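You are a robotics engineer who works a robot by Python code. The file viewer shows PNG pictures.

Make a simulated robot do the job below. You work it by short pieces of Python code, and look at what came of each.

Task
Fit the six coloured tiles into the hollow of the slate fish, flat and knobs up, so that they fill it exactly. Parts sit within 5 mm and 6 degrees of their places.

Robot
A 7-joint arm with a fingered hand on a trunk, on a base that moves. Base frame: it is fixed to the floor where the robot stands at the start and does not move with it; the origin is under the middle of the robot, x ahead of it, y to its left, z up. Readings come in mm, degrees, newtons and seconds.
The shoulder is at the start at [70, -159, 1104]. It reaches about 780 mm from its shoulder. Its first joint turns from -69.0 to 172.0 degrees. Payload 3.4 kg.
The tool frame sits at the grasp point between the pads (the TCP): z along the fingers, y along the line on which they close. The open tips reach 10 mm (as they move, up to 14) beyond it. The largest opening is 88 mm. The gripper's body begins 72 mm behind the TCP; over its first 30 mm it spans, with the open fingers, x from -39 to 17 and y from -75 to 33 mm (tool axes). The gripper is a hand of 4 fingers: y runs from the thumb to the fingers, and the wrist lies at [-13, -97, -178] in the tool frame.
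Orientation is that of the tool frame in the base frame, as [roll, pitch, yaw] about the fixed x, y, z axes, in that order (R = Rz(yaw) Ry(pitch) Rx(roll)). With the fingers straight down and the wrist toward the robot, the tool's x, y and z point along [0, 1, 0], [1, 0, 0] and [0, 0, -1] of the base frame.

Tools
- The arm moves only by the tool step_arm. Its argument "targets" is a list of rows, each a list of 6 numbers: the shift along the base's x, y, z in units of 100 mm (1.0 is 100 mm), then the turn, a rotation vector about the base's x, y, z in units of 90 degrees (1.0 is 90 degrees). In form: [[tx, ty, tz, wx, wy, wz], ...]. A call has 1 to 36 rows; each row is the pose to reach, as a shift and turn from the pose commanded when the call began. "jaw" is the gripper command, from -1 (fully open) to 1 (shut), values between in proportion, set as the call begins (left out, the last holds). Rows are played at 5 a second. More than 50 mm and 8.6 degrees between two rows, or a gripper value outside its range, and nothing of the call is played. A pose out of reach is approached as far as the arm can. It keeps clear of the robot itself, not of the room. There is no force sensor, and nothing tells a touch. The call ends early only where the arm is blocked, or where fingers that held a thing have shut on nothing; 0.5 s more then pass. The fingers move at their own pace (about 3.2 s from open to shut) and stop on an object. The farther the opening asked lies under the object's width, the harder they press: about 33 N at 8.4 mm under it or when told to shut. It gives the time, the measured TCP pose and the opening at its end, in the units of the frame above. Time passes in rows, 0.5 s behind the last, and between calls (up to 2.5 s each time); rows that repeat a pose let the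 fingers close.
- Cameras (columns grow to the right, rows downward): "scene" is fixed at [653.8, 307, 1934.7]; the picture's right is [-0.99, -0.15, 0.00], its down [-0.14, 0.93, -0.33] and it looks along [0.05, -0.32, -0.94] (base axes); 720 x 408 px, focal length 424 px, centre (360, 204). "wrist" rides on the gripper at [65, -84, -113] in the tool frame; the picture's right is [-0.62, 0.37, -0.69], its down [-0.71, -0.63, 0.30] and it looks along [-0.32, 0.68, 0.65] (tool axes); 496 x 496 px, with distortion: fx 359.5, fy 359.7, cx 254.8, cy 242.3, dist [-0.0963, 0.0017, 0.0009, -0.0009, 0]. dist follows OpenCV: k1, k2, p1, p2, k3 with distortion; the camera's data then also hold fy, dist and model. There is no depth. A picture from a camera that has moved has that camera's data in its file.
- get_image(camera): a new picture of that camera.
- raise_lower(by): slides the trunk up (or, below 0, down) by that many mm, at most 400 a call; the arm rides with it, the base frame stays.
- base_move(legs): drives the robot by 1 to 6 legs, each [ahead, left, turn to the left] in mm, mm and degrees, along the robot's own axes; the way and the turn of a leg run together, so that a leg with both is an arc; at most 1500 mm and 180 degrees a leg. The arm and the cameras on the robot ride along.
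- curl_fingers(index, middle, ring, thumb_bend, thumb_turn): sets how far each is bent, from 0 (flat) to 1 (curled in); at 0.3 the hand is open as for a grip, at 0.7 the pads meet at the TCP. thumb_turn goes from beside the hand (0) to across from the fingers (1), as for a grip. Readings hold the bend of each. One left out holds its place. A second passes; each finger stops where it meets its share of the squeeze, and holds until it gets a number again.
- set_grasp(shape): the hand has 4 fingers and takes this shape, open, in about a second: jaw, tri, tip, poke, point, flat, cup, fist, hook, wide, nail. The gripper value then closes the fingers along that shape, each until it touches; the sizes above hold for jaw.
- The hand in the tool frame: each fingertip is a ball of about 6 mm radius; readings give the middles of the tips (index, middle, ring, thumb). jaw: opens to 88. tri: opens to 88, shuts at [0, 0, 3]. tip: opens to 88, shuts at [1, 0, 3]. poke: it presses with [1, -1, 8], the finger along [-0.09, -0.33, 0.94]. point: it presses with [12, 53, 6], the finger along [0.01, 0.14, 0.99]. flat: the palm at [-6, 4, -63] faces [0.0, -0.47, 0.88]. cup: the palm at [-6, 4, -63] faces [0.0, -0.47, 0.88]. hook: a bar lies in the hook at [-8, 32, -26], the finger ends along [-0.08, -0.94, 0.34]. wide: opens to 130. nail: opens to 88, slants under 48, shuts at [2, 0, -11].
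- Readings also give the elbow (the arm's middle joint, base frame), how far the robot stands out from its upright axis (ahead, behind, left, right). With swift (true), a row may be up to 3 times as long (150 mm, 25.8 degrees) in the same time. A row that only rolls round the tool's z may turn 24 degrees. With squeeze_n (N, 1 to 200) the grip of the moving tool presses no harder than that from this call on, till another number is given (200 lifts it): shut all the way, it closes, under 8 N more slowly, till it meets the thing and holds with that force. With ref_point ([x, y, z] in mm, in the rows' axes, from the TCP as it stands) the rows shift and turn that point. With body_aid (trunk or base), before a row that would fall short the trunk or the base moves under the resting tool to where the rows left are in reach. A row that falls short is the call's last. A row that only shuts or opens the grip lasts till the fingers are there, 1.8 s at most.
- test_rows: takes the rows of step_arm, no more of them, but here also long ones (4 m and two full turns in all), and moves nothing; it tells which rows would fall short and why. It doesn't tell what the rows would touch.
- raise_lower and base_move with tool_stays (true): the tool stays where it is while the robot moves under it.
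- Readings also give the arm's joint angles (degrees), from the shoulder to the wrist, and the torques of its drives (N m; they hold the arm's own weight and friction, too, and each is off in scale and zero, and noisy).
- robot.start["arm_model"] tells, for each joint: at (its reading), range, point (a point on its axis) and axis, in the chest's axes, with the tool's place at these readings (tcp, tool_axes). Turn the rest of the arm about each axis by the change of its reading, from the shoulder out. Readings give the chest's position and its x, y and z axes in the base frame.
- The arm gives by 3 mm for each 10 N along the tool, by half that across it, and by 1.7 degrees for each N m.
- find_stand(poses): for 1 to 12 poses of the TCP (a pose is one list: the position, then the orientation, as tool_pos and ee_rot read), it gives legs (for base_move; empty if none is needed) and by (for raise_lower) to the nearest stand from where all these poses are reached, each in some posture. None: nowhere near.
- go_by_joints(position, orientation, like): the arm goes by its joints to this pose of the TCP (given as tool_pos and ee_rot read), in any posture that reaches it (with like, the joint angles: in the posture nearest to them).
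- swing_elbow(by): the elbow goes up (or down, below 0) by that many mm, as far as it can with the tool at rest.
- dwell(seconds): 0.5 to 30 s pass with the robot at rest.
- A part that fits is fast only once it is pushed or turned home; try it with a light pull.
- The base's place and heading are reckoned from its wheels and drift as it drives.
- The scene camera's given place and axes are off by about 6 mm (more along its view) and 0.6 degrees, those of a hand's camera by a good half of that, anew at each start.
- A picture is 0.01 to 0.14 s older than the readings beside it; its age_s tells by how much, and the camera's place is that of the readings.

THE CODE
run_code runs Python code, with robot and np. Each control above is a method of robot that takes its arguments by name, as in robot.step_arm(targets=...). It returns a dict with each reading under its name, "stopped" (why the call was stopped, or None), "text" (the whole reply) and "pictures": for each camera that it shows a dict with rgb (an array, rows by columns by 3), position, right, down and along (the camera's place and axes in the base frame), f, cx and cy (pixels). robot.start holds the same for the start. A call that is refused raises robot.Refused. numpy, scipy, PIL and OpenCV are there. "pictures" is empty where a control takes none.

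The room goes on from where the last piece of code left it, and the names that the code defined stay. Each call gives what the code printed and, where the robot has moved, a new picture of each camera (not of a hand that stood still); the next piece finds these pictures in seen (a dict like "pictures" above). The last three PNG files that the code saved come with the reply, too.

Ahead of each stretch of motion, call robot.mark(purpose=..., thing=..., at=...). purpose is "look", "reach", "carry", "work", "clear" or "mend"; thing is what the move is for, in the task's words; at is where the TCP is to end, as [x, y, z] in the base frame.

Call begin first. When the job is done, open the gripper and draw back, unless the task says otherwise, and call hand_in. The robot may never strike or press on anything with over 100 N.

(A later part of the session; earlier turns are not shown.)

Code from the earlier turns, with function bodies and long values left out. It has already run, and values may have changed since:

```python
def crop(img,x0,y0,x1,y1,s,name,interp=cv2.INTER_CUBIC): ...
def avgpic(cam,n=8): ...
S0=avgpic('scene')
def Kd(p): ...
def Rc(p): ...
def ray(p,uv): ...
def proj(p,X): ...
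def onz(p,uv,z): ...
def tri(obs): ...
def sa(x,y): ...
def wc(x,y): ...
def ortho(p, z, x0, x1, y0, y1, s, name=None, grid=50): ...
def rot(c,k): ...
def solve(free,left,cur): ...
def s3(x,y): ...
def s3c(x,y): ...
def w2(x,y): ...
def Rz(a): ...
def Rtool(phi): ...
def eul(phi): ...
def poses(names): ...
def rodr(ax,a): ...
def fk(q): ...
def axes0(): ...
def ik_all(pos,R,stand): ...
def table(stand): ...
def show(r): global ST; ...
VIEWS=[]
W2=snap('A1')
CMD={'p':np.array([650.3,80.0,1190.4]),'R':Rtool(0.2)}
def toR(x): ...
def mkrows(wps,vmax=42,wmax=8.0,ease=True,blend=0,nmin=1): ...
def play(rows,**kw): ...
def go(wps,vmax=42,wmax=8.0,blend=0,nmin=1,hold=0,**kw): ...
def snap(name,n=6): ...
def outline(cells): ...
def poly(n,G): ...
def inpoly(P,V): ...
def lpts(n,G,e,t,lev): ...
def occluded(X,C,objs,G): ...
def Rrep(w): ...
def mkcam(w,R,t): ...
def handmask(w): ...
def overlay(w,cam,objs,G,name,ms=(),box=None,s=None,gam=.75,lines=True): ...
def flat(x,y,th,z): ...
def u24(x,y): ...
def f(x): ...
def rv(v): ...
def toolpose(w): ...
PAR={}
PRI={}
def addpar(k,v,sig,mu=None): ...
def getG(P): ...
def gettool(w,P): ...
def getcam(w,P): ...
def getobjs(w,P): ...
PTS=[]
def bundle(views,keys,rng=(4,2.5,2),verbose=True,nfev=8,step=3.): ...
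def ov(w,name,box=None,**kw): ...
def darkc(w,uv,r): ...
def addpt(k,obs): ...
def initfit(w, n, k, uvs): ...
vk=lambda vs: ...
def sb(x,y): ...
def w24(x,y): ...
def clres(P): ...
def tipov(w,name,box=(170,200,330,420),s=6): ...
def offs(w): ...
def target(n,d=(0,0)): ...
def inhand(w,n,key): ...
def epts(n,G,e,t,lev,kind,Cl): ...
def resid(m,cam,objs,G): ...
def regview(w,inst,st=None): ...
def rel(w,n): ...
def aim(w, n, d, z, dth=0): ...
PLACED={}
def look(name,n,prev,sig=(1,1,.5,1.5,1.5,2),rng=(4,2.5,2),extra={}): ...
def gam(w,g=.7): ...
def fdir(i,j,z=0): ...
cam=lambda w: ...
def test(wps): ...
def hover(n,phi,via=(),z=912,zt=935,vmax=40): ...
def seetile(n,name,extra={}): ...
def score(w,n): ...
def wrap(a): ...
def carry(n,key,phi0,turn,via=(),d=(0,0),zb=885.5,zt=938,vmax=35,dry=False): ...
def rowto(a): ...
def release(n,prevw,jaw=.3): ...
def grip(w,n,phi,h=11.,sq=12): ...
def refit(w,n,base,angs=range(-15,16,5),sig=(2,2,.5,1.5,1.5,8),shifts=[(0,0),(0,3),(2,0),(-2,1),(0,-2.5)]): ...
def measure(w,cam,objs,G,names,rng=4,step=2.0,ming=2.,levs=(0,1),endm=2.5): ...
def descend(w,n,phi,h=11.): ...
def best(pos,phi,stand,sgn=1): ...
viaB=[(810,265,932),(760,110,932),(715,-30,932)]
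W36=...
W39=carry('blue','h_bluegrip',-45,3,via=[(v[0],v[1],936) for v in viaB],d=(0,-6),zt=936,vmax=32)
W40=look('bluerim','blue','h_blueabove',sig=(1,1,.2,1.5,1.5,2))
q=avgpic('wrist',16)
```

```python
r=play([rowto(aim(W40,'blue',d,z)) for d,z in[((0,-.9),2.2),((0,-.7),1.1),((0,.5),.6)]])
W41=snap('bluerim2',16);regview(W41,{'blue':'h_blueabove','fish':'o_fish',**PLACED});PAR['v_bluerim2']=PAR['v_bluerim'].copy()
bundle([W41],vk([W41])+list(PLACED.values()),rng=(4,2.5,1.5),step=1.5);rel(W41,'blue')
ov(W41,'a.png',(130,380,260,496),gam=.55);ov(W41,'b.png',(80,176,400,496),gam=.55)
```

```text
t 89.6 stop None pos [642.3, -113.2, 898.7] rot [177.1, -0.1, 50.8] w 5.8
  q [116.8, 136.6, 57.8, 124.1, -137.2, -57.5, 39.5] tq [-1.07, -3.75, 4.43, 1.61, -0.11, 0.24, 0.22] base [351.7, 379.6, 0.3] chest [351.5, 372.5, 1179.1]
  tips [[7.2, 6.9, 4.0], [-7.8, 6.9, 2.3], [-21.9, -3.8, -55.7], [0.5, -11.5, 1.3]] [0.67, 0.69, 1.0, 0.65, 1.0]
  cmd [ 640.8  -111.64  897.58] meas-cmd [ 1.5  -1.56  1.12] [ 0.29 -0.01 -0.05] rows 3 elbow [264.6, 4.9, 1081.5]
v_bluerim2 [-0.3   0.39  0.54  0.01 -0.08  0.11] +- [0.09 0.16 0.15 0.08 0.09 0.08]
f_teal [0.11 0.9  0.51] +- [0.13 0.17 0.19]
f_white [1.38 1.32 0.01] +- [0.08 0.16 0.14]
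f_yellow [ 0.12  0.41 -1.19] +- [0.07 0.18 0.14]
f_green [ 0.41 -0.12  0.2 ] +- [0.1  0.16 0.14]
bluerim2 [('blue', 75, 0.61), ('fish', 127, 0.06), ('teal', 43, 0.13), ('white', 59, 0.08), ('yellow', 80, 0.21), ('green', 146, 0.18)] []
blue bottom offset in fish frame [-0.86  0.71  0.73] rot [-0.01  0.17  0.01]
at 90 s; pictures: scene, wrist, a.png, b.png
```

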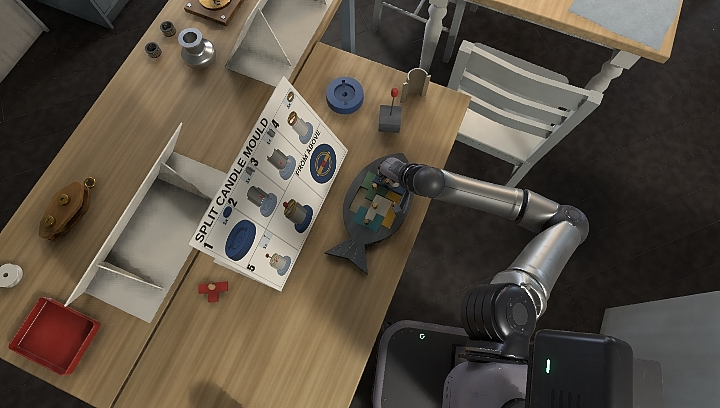

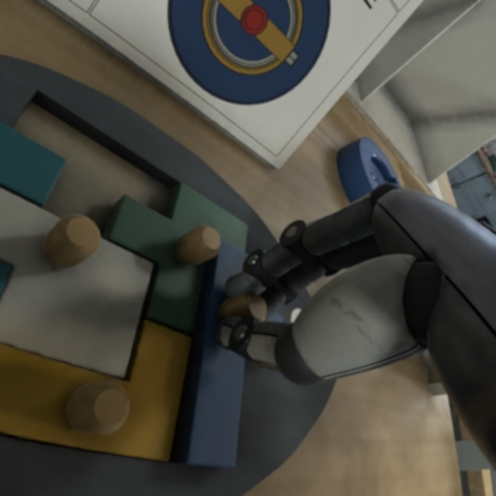

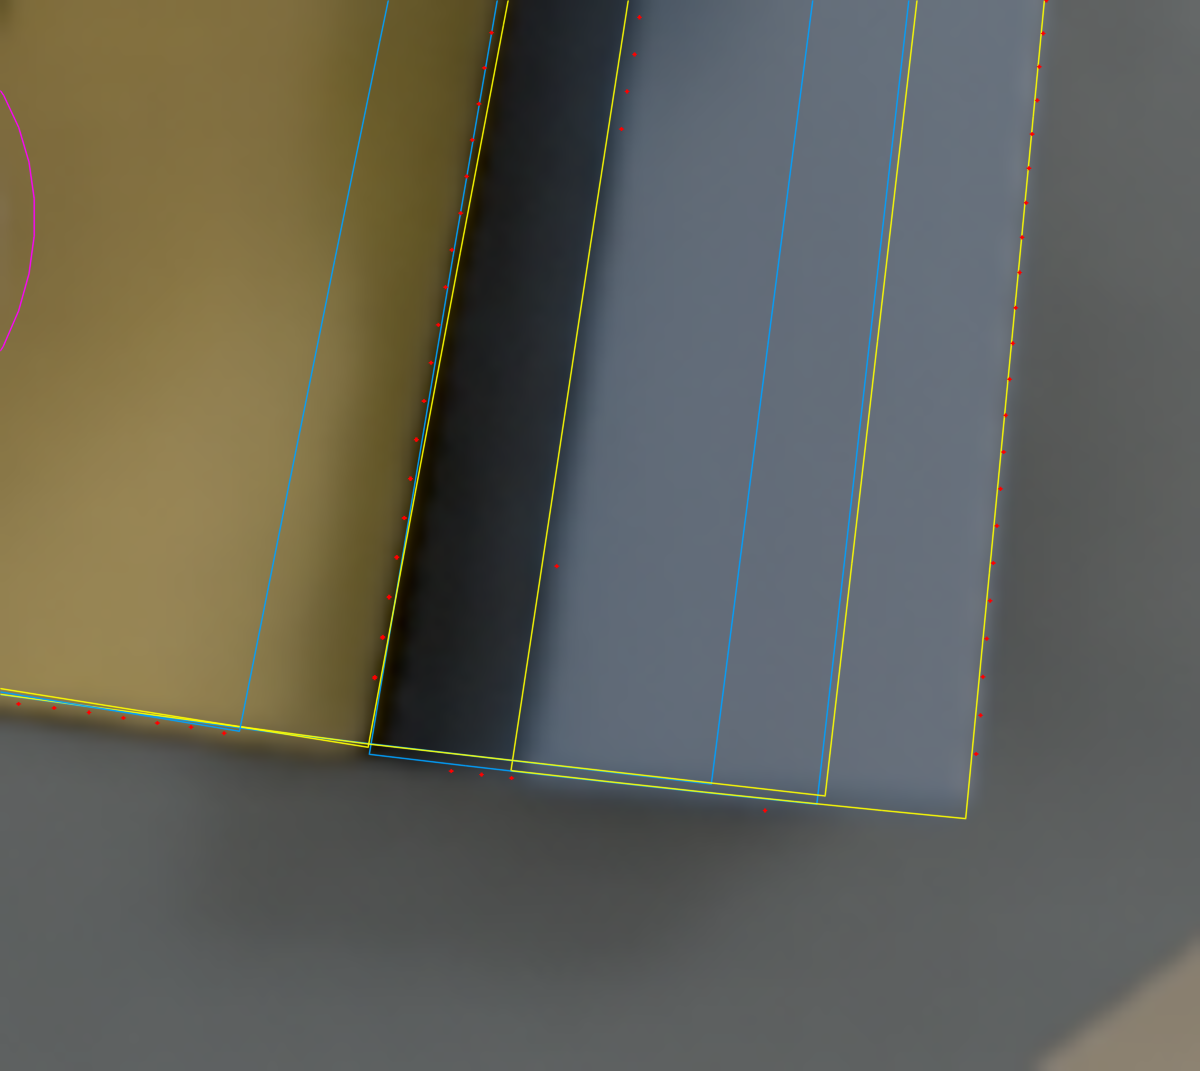

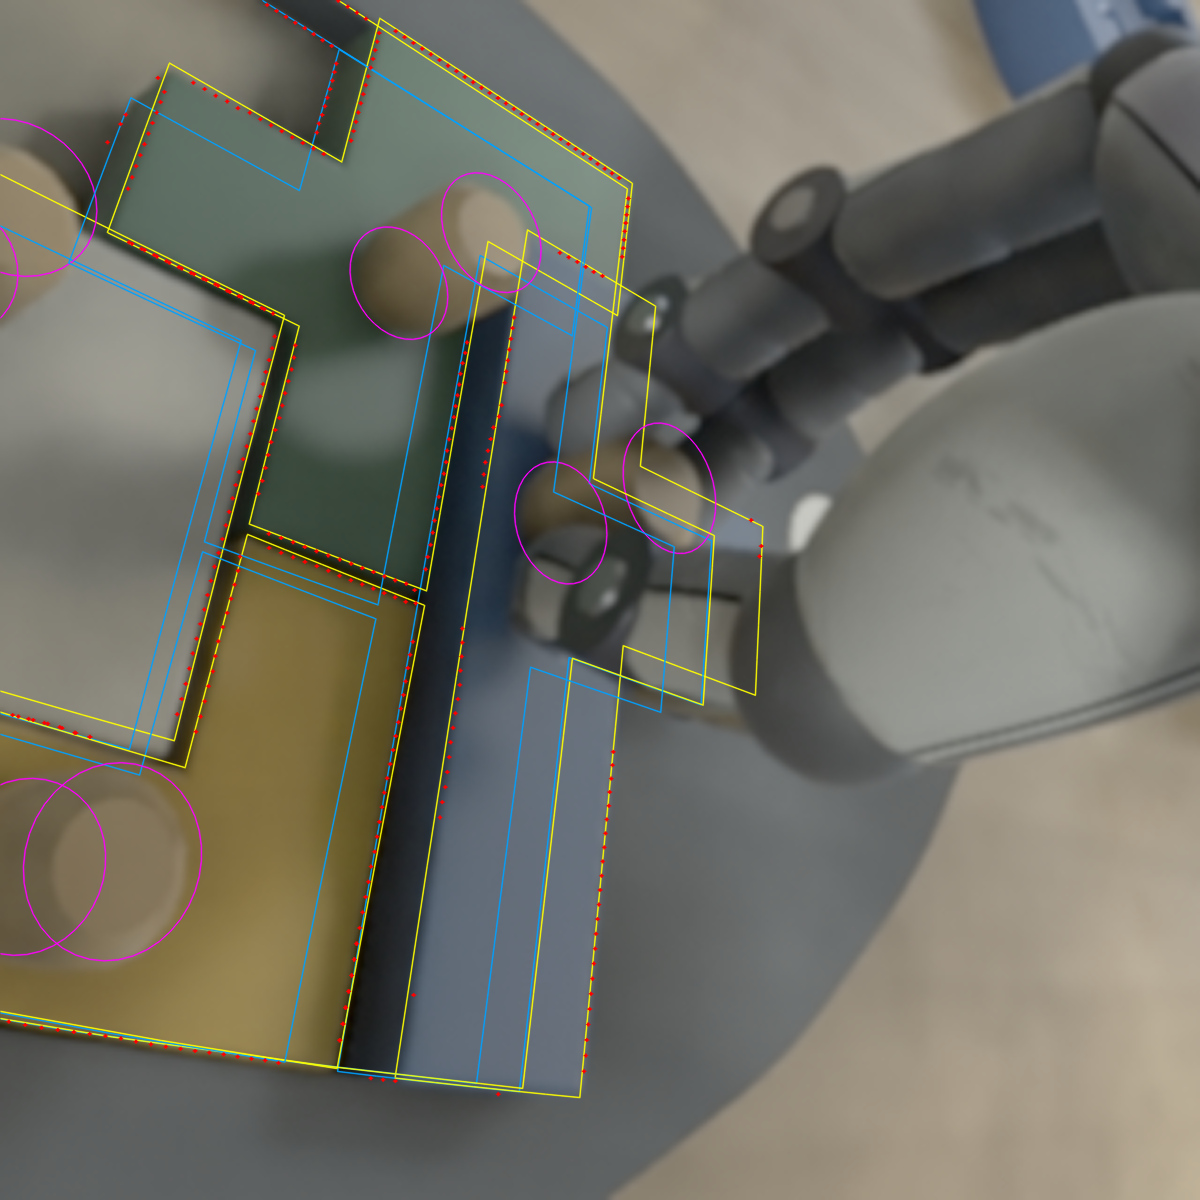

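```python
FP={'f_teal':[.3,.6,.2],'f_white':[.2,1.2,-.2],'f_yellow':[.18,.5,-.92],'f_green':[.47,-.3,-.06]}
for k,v in FP.items():addpar(k,v,[.2,.3,.3])
def viewfit(w,v0,names):
    res=[];w['use']=names;k='v_'+w['name']
    for d in [(0,0,0),(.9,0,0),(-.9,0,0),(0,.9,0),(0,-.9,0),(0,0,.9),(0,0,-.9),(.9,0,.9),(-.9,0,.9),(0,.9,.9),(0,-.9,.9)]:
        PAR[k]=np.r_[np.array(v0[:3])+d,0,0,0];bundle([w],[k],rng=(3,2,1.5),step=2,verbose=False,nfev=6)
        c=getcam(w,PAR);o=getobjs(w,PAR);g=getG(PAR);res.append((sum(np.sum(np.exp(-(resid(m,c,o,g)/.5)**2)) for m in w['ms']),PAR[k].copy()))
    res.sort(key=lambda r:-r[0]);PAR[k]=res[0][1];w.pop('use');print([round(r[0]) for r in res],PAR[k])
viewfit(W41,[-.5,.5,0],['fish']+list(PLACED))
addpar('h_bluerim2',PAR['h_blueabove'],[.2,.2,.1,.7,.7,1]);W41['inst']['blue']='h_bluerim2'
bundle([W41],['h_bluerim2'],rng=(3,2,1.5),step=1.5,verbose=False)
bundle([W41],vk([W41])+['h_bluerim2']+list(PLACED.values()),rng=(1.5,),step=1.5);rel(W41,'blue')
ov(W41,'a.png',(130,380,260,496),gam=.55)
```

```text
[287, 287, 286, 286, 286, 286, 285, 284, 275, 274, 161] [ 0.1  -0.19 -0.15 -0.14 -0.06 -0.06]
v_bluerim2 [ 0.18 -0.13 -0.04 -0.1   0.02 -0.03] +- [0.15 0.19 0.2  0.08 0.09 0.08]
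h_bluerim2 [-1.19 -0.97 10.27 -0.71  3.81 21.35] +- [0.13 0.1  0.09 0.35 0.45 0.35]
f_teal [0.32 0.58 0.42] +- [0.11 0.18 0.18]
f_white [ 0.26  1.22 -0.18] +- [0.09 0.16 0.14]
f_yellow [ 0.2   0.39 -0.79] +- [0.12 0.18 0.14]
f_green [ 0.52 -0.19  0.03] +- [0.1  0.17 0.13]
bluerim2 [('blue', 120, 0.27), ('fish', 94, 0.06), ('teal', 42, 0.11), ('white', 78, 0.11), ('yellow', 79, 0.12), ('green', 145, 0.08)] []
blue bottom offset in fish frame [-0.69  0.27  0.18] rot [-0.38  1.01 -0.03]
at 90 s; pictures: a.png
```

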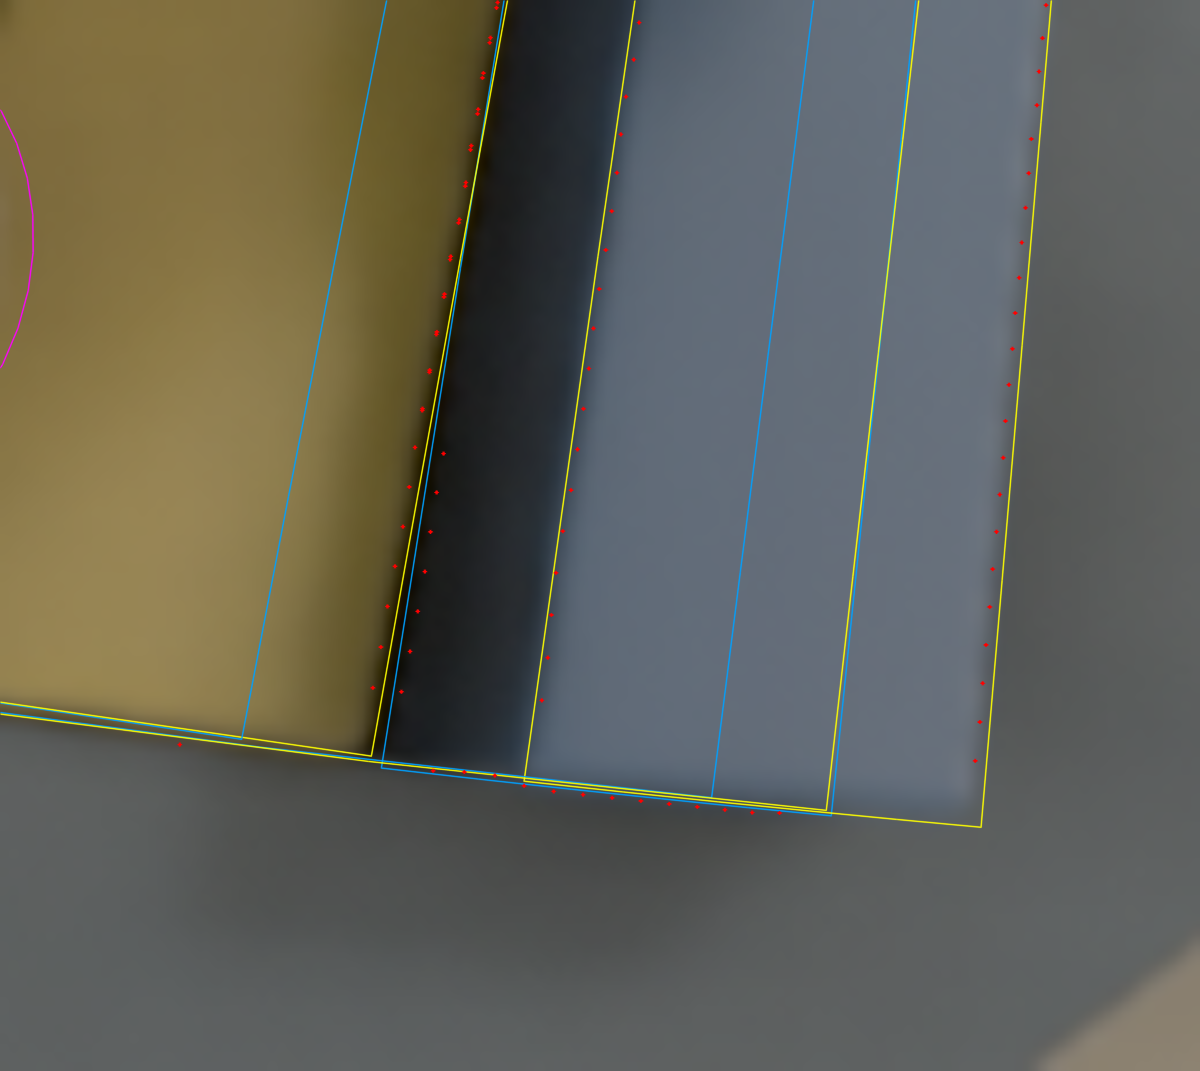

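```python
def look(name,n,prev,sig=(.7,.7,.3,1.5,1.5,2)):
    w=snap(name,16);k='h_'+name;addpar(k,PAR[prev],sig);regview(w,{n:k,'fish':'o_fish',**PLACED})
    viewfit(w,PAR['v_'+VIEWS[-2]['name']]*.6,['fish']+list(PLACED))
    bundle([w],[k],rng=(4,2.5,1.5),step=1.5,verbose=False)
    bundle([w],vk([w])+[k]+list(PLACED.values()),rng=(1.5,),step=1.5);rel(w,n);return w
p=CMD['p'].copy();R_=CMD['R'].copy()
r=play([rowto((p+fdir(*d),R_)) for d in[(.35,0,-.4),(.35,0,-1.8),(.35,-.1,-3.3)]])
W42=look('blueent','blue','h_blueabove')
ov(W42,'b.png',(80,176,400,496),gam=.55);crop(gam(W42,.6),80,176,400,496,3.7,'a.png')
```

```text
t 90.6 stop None pos [643.7, -111.9, 895.5] rot [177.1, -0.2, 50.9] w 5.8
  q [117.0, 136.5, 57.0, 123.8, -137.8, -57.1, 39.9] tq [-0.89, -4.28, 4.31, 1.4, -0.22, 0.38, 0.24] base [351.7, 379.6, 0.3] chest [351.5, 372.5, 1179.1]
  tips [[7.2, 6.9, 4.0], [-7.8, 6.9, 2.3], [-21.9, -3.8, -55.7], [0.5, -11.5, 1.3]] [0.67, 0.69, 1.0, 0.65, 1.0]
  cmd [ 641.1  -111.84  894.28] meas-cmd [ 2.6  -0.06  1.22] [ 0.36 -0.08  0.05] rows 3 elbow [267.3, 6.7, 1080.5]
[272, 272, 271, 271, 271, 271, 270, 230, 225, 217, 213] [-0.49 -0.61  0.46 -0.11  0.01 -0.14]
v_blueent [-0.48 -0.6   0.5  -0.13  0.   -0.12] +- [0.15 0.18 0.19 0.09 0.09 0.08]
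h_blueent [-1.56 -1.6  10.25 -0.26  2.17 21.88] +- [0.24 0.1  0.25 0.41 0.56 0.44]
f_teal [0.26 0.48 0.61] +- [0.11 0.17 0.16]
f_white [ 0.25  1.21 -0.2 ] +- [0.09 0.16 0.13]
f_yellow [ 0.17  0.36 -0.72] +- [0.12 0.18 0.13]
f_green [0.55 0.02 0.19] +- [0.1  0.18 0.17]
blueent [('blue', 84, 0.07), ('fish', 94, 0.06), ('teal', 46, 0.18), ('white', 85, 0.1), ('yellow', 81, 0.09), ('green', 114, 0.07)] []
blue bottom offset in fish frame [-0.5   0.83 -2.96] rot [-0.54 -0.77  0.5 ]
at 91 s; pictures: scene, wrist, b.png, a.png
```

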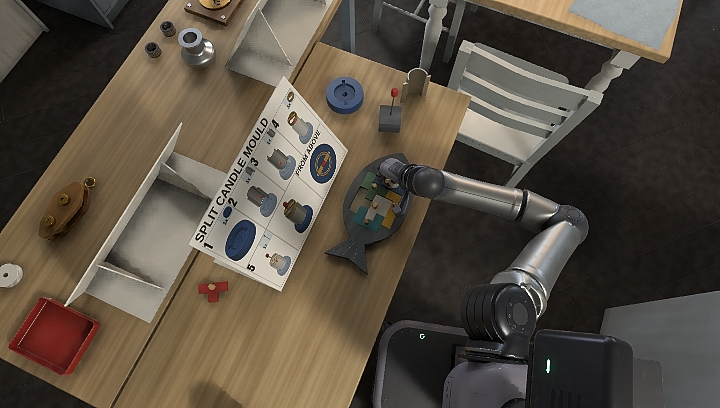

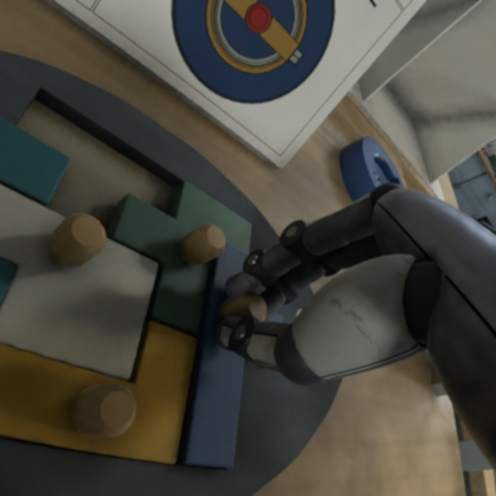

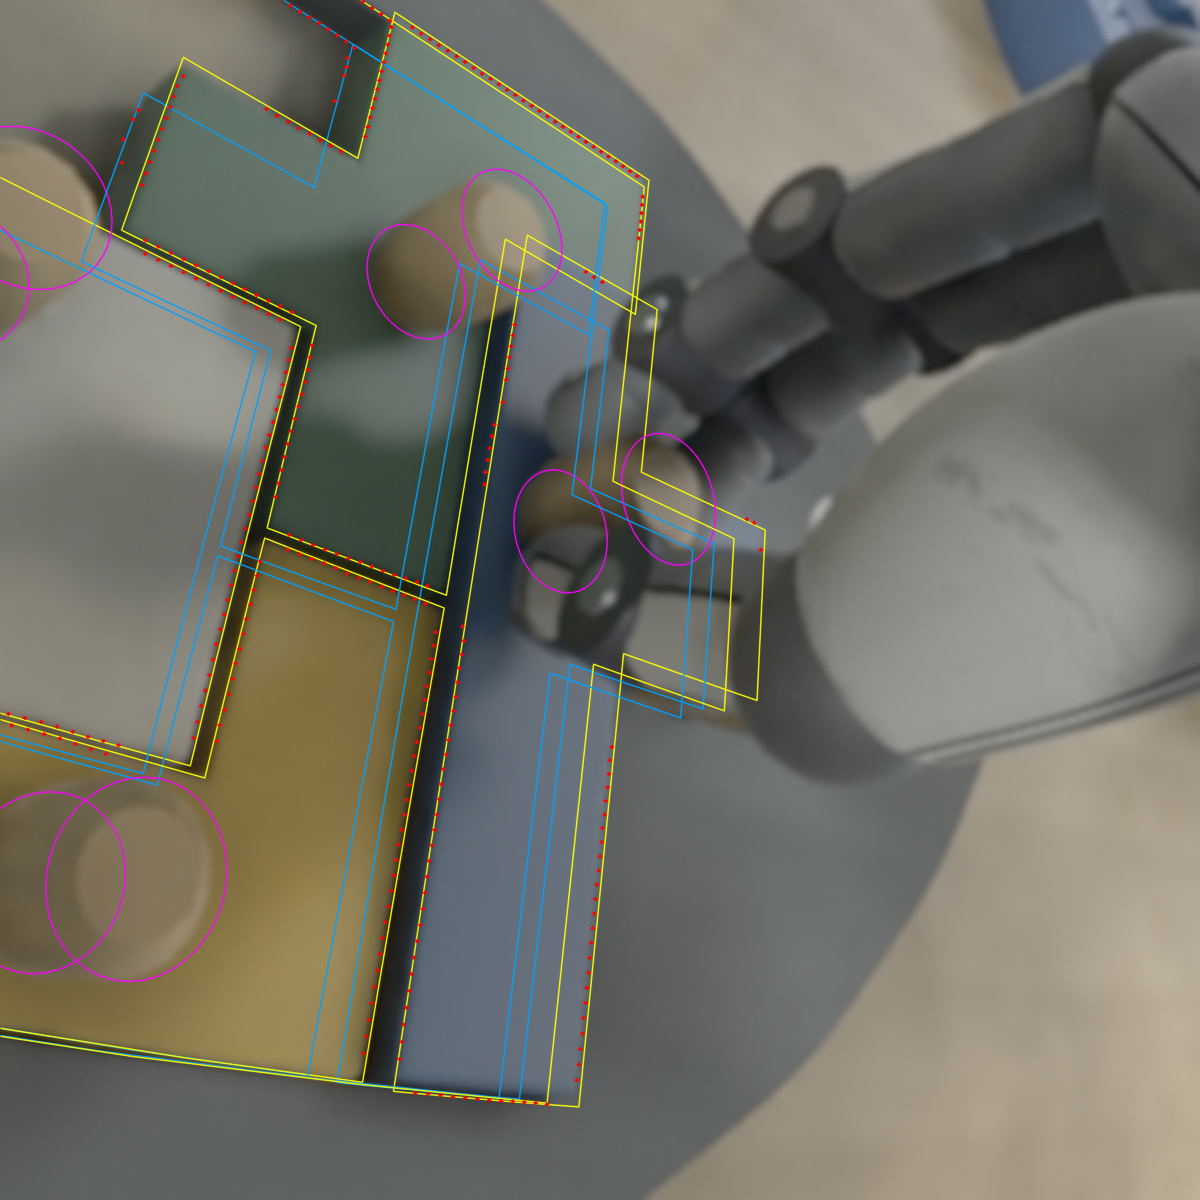

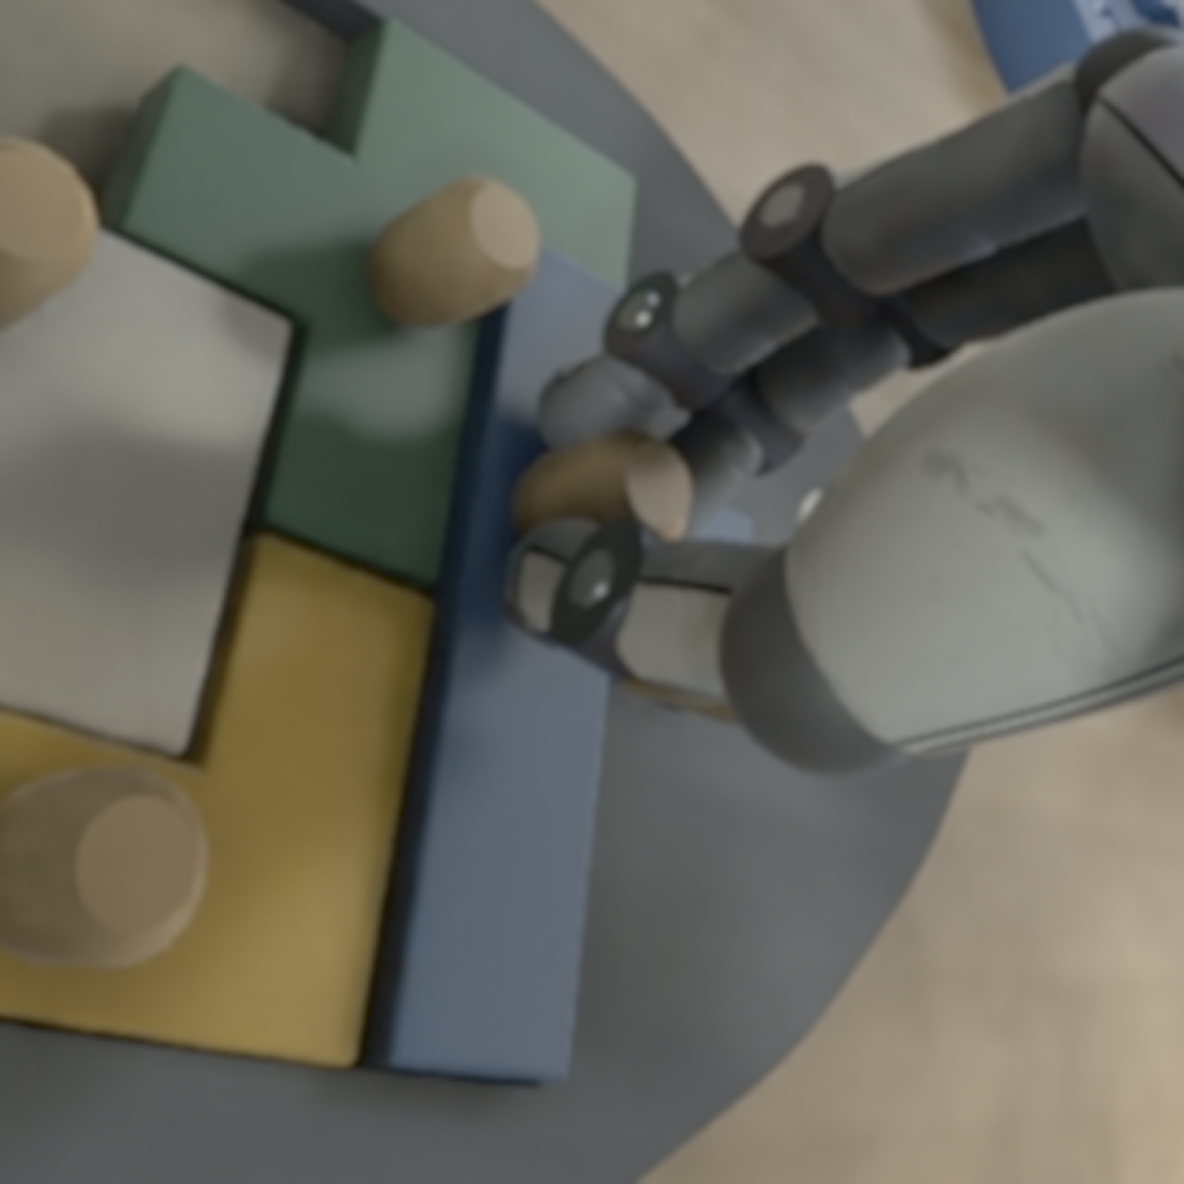

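```python
r=go([(CMD['p']+fdir(-.1,-.5,-5.0),CMD['R'])],vmax=3)
W43=look('bluein','blue','h_blueabove')
b,a=rel(W43,'blue')
if b[2]<-6.9 and np.abs(a).max()<2.2:
    W44=release('blue',W43);ov(W44,'b.png',(0,76,420,496),gam=.55);crop(gam(W44,.6),0,76,420,496,2.8,'c.png')
else: ov(W43,'a.png',(80,176,400,496),gam=.55)
```

```text
t 91.3 stop None pos [642.1, -114.1, 891.3] rot [177.1, -0.1, 50.8] w 5.8
  q [113.7, 134.9, 57.0, 123.2, -138.3, -54.3, 42.6] tq [-1.89, -3.75, 4.11, 1.08, -0.15, 0.28, 0.23] base [351.7, 379.6, 0.3] chest [352.1, 374.6, 1181.1]
  tips [[7.2, 6.9, 4.0], [-7.8, 6.9, 2.3], [-21.9, -3.8, -55.7], [0.5, -11.5, 1.3]] [0.67, 0.69, 1.0, 0.65, 1.0]
  cmd [ 640.86 -112.29  889.28] meas-cmd [ 1.24 -1.81  2.02] [ 0.29 -0.01 -0.05] rows 2 elbow [266.3, 2.1, 1095.8]
[289, 289, 289, 289, 289, 289, 245, 204, 188, 184, 172] [-0.65  0.6  -0.24 -0.15 -0.05 -0.07]
v_bluein [-0.63  0.53 -0.28 -0.13 -0.02 -0.07] +- [0.15 0.19 0.18 0.08 0.09 0.08]
h_bluein [-0.71 -1.66 10.24 -5.18  3.29 20.21] +- [0.27 0.2  0.28 0.59 0.61 0.45]
f_teal [0.33 0.42 0.51] +- [0.11 0.17 0.15]
f_white [ 0.28  1.21 -0.26] +- [0.09 0.16 0.13]
f_yellow [ 0.2   0.23 -0.73] +- [0.11 0.18 0.13]
f_green [0.5  0.11 0.23] +- [0.1  0.17 0.14]
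bluein [('blue', 68, 0.14), ('fish', 92, 0.11), ('teal', 48, 0.14), ('white', 87, 0.1), ('yellow', 58, 0.12), ('green', 143, 0.11)] []
blue bottom offset in fish frame [-0.8  -0.16 -7.67] rot [-4.79  2.01 -1.35]
blue bottom offset in fish frame [-0.8  -0.16 -7.67] rot [-4.79  2.01 -1.35]
at 91 s; pictures: scene, wrist, a.png
```

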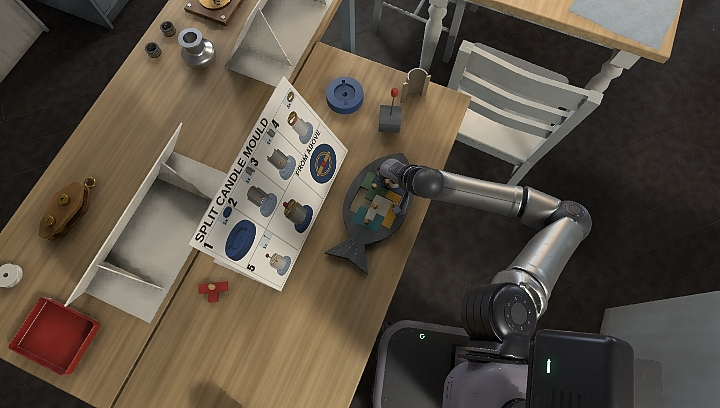

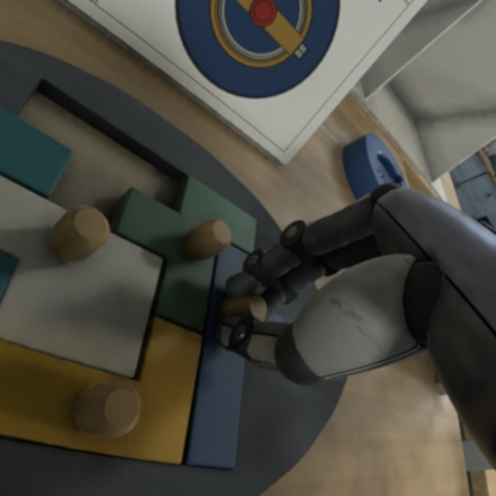

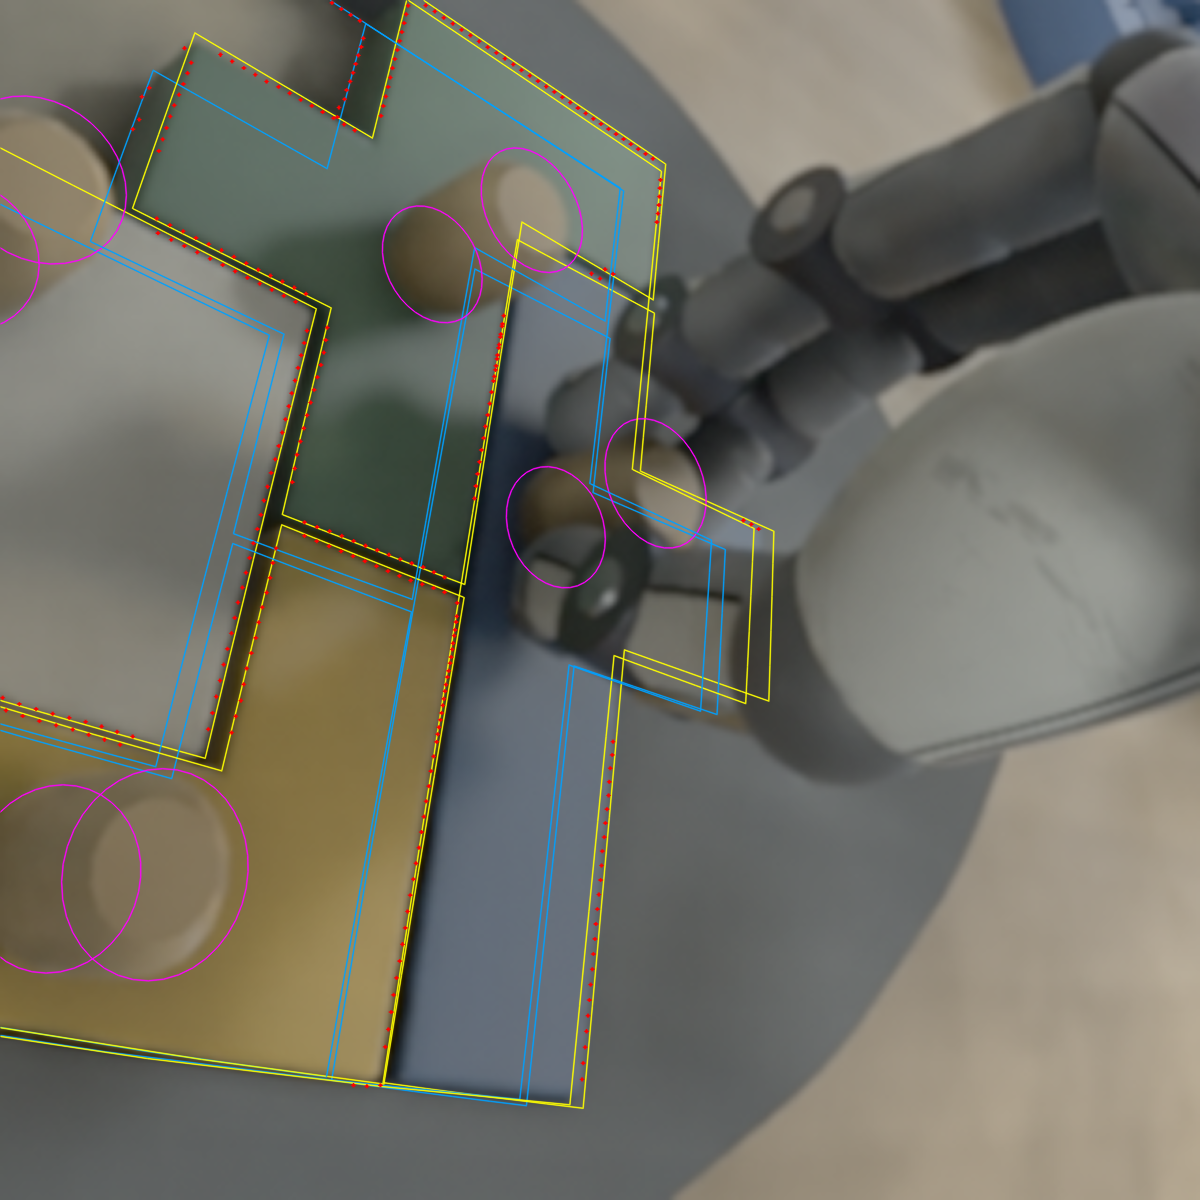

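```python
W43['inst']['blue']='h_blueabove';b,a=rel(W43,'blue')
assert b[2]<-6.9
W44=release('blue',W43,jaw=.35);ov(W44,'b.png',(0,76,420,496),gam=.55);crop(gam(W44,.6),0,76,420,496,2.8,'c.png')
rp=PAR['o_red'];xy,th=target('red');print(rp,xy,th)
viaR=[(715,-30,932),(760,110,932),(815,270,930),(900,300,925),(1000,255,918)]
for ph in(-35,-45):
    print(ph,test([(CMD['p']+[0,0,45],-40)]+[(v,ph) for v in viaR]+[((*rp[:2],912),ph),((*rp[:2],882),ph),((*rp[:2],912),ph),((1000,255,918),ph),((900,300,925),ph+5),((800,265,930),ph+20),((745,110,935),ph+40),((*xy,935),ph+58),((*xy,890),ph+62)]))
print('sign top-left',tri([(cam(S0),s3c(567,733)),(cam(W2),w24(675,91))]),'bot-left',tri([(cam(S0),s3c(845,874)),(cam(W2),w24(206,408)),(cam(W36),w24(750,998))]))
```

```text
blue bottom offset in fish frame [ 0.29 -0.07 -7.73] rot [-0.18  0.14 -0.17]
t 92.7 stop None pos [642.0, -114.0, 891.0] rot [177.1, -0.2, 50.9] w 29.0
  q [113.7, 134.9, 56.9, 123.2, -138.3, -54.2, 42.6] tq [-1.31, -3.3, 4.54, 1.43, -0.15, 0.28, 0.22] base [351.7, 379.6, 0.3] chest [352.1, 374.6, 1181.1]
  tips [[6.8, 20.7, 2.8], [-7.0, 19.9, 3.2], [-21.2, -6.0, -47.2], [-0.5, -20.9, 1.8]] [0.57, 0.57, 0.95, 0.57, 1.0]
  cmd [ 640.86 -112.29  889.28] meas-cmd [ 1.14 -1.71  1.72] [ 0.36 -0.08  0.05] rows 1 elbow [266.3, 2.1, 1095.8]
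blue bottom offset in fish frame [ 0.29 -0.07 -7.73] rot [-0.18  0.14 -0.17]
v_bluerel [-0.73  0.5  -0.31 -0.11 -0.01 -0.09] +- [0.14 0.18 0.17 0.08 0.08 0.08]
f_teal [0.3  0.44 0.6 ] +- [0.11 0.17 0.15]
f_white [ 0.25  1.2  -0.22] +- [0.09 0.16 0.13]
f_yellow [ 0.23  0.21 -0.81] +- [0.12 0.18 0.15]
f_green [0.52 0.11 0.16] +- [0.1  0.16 0.14]
f_blue [-0.81  0.43  1.44] +- [0.17 0.24 0.26]
bluerel [('fish', 92, 0.09), ('teal', 48, 0.21), ('white', 87, 0.09), ('yellow', 70, 0.11), ('green', 139, 0.1), ('blue', 81, 0.25)] []
[1034.09  223.07   14.81] [710.89 -58.27] 72.18901846114795
-35 every row is in reach

-45 every row is in reach

sign top-left (array([1009.37,  169.41, 1126.31]), [array([ 0. , -0.4]), array([-0.6, -0.5])]) bot-left (array([864.  , 206.35, 866.82]), [array([-0.5, -0. ]), array([-0.2,  0.4]), array([0.3, 1.1])])
at 93 s; pictures: scene, wrist, b.png, c.png
```

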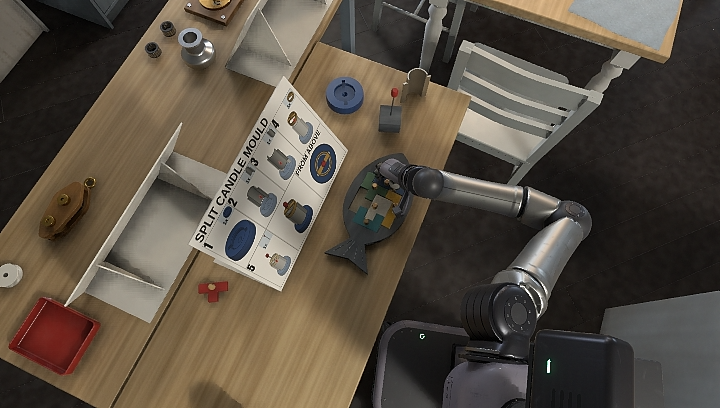

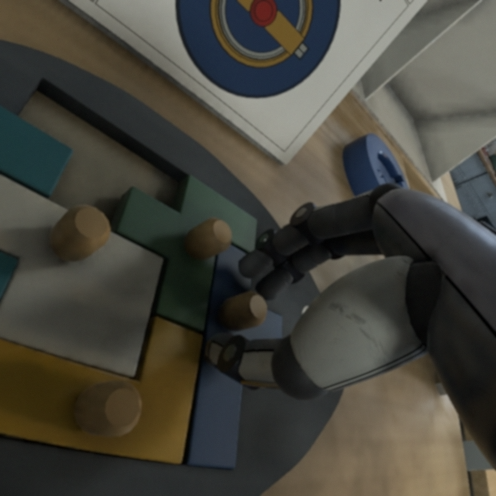

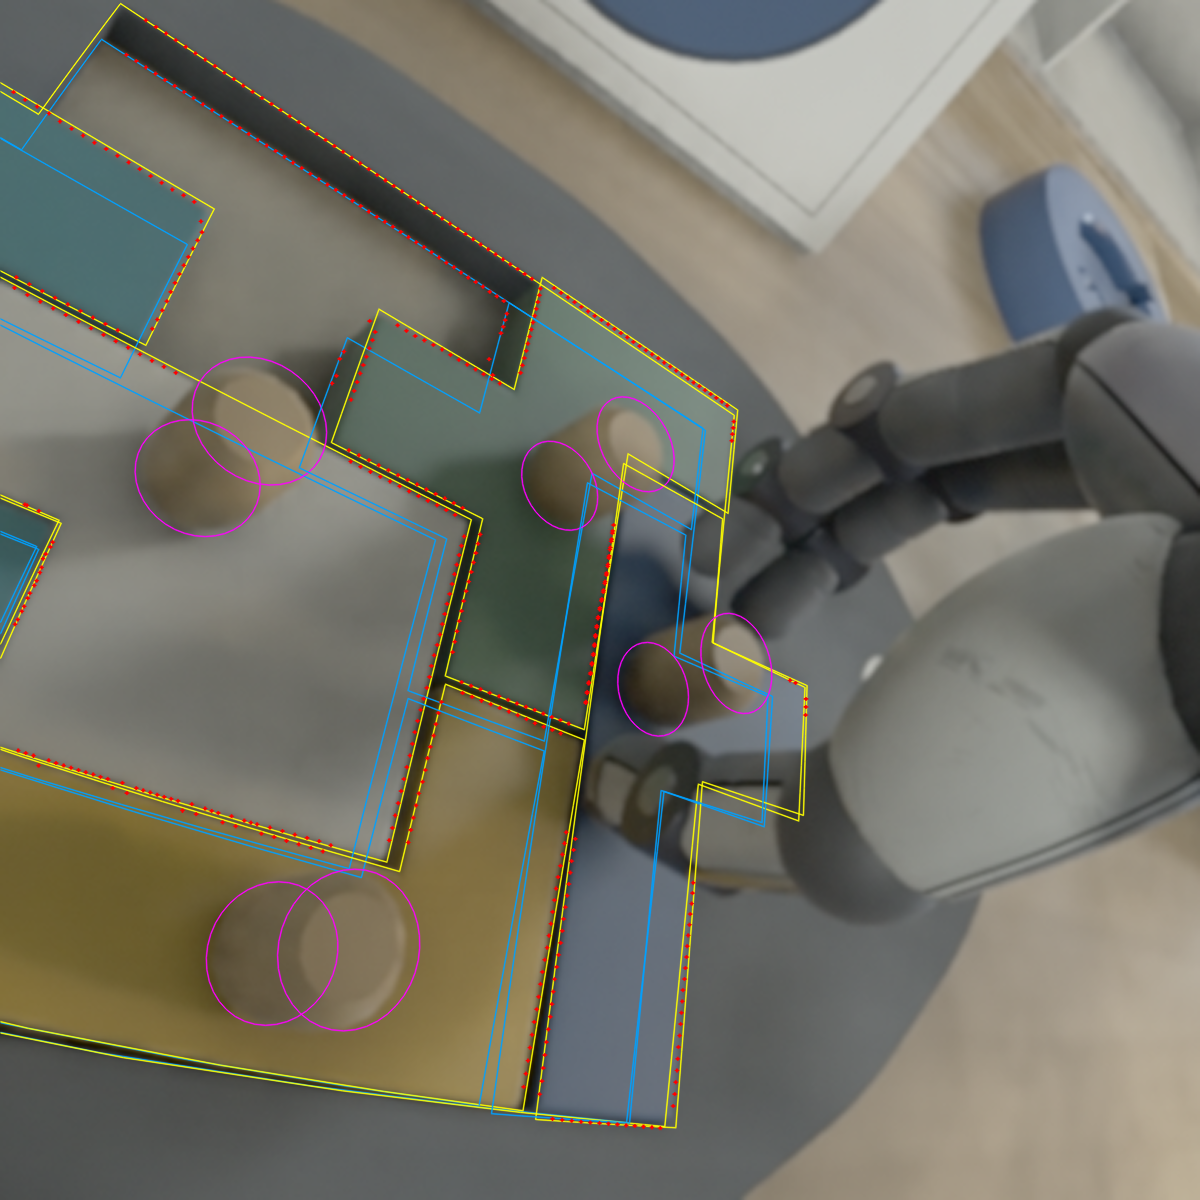

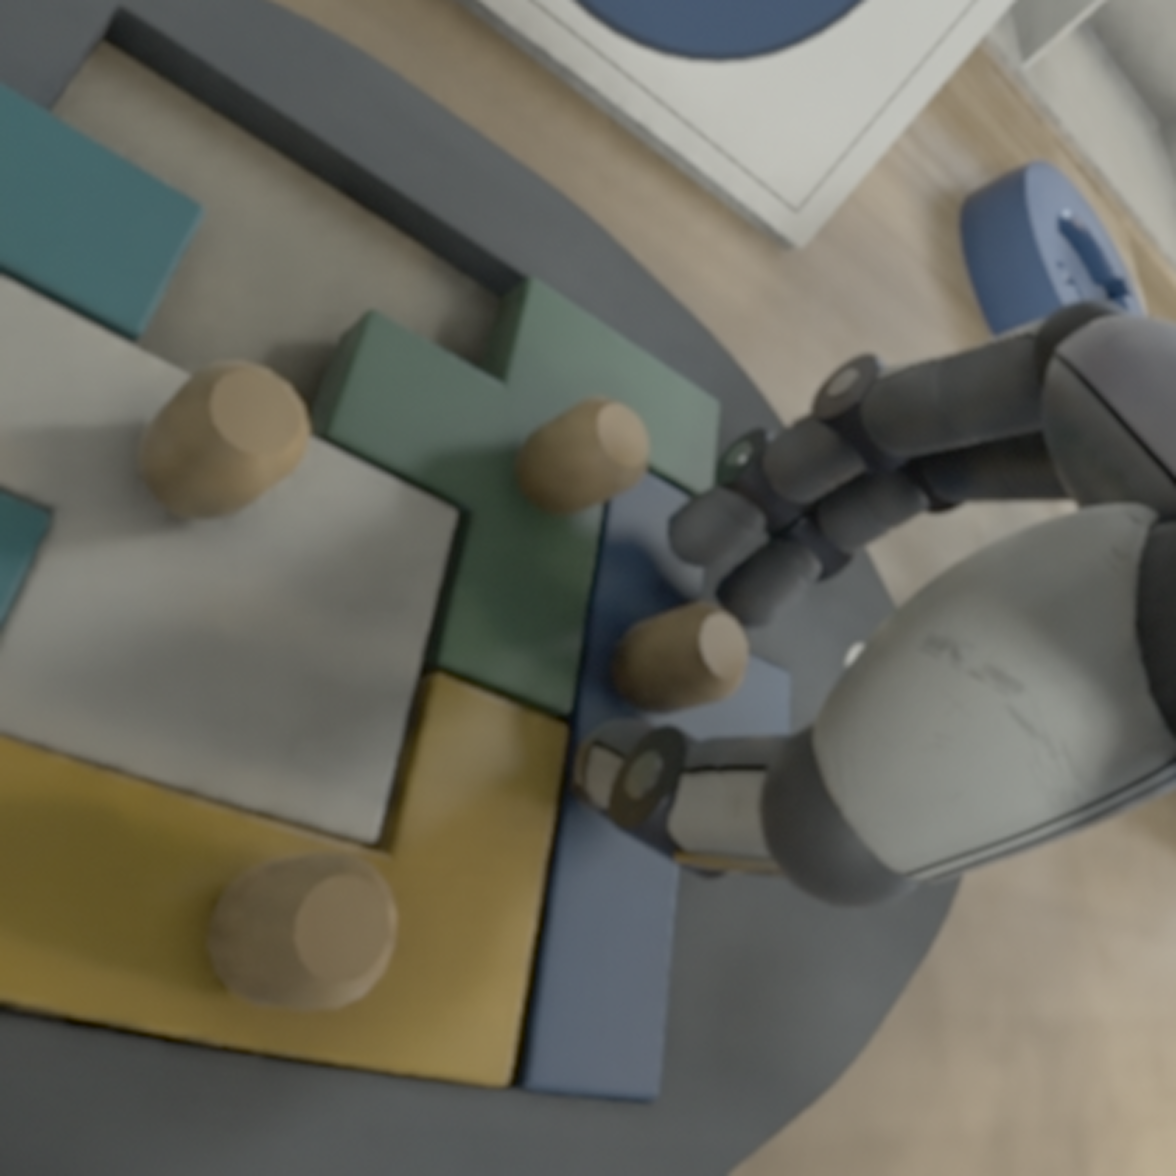

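```python
addpar('f_blue',[.2,-.1,0],[.3,.3,.3])
OFF=np.array([4.2,1.0,1.0]);ph=-40
robot.mark(purpose='reach',thing='red tile',at=[float(rp[0]),float(rp[1]),881.])
up=CMD['p'].copy();up[2]=932
rows=mkrows([(up,CMD['R'])]+[(v,ph) for v in viaR]+[(np.r_[rp[:2],912]-OFF,ph)],36,8,True,.7)
t=robot.test_rows(targets=rows)['text'];assert t.startswith('every'),t
r=play(rows)
W45=seetile('red','redhover');print(offs(W45))
ov(W45,'a.png')
```

```text
t 98.4 stop None pos [1033.6, 219.4, 911.4] rot [180.0, -0.2, 50.0] w 28.7
  q [92.8, 19.4, 62.7, 54.4, -111.5, -63.3, 87.7] tq [14.19, 0.68, 3.42, -2.11, -0.36, -0.08, 0.19] base [351.7, 379.6, 0.3] chest [354.1, 373.9, 1178.7]
  tips [[7.4, 20.4, 2.8], [-7.0, 19.9, 3.2], [-21.2, -6.0, -47.2], [-0.5, -20.9, 1.8]] [0.57, 0.57, 0.95, 0.57, 1.0]
  cmd [1029.89  222.07  911.  ] meas-cmd [ 3.71 -2.67  0.4 ] [ 0.15 -0.13 -0.  ] rows 22 elbow [696.2, 149.2, 1178.5]
v_redhover [ 0.   -0.    0.71  0.04  0.02  0.  ] +- [0.3  0.3  0.25 0.12 0.11 0.12]
o_redhover [1033.6   223.4    14.77] +- [0.32 0.34 0.18]
redhover [('red', 146, 0.14)] []
knob in tool [-0.16 -1.93 41.55]
[5.17 0.11 1.35]
at 98 s; pictures: scene, wrist, a.png
```

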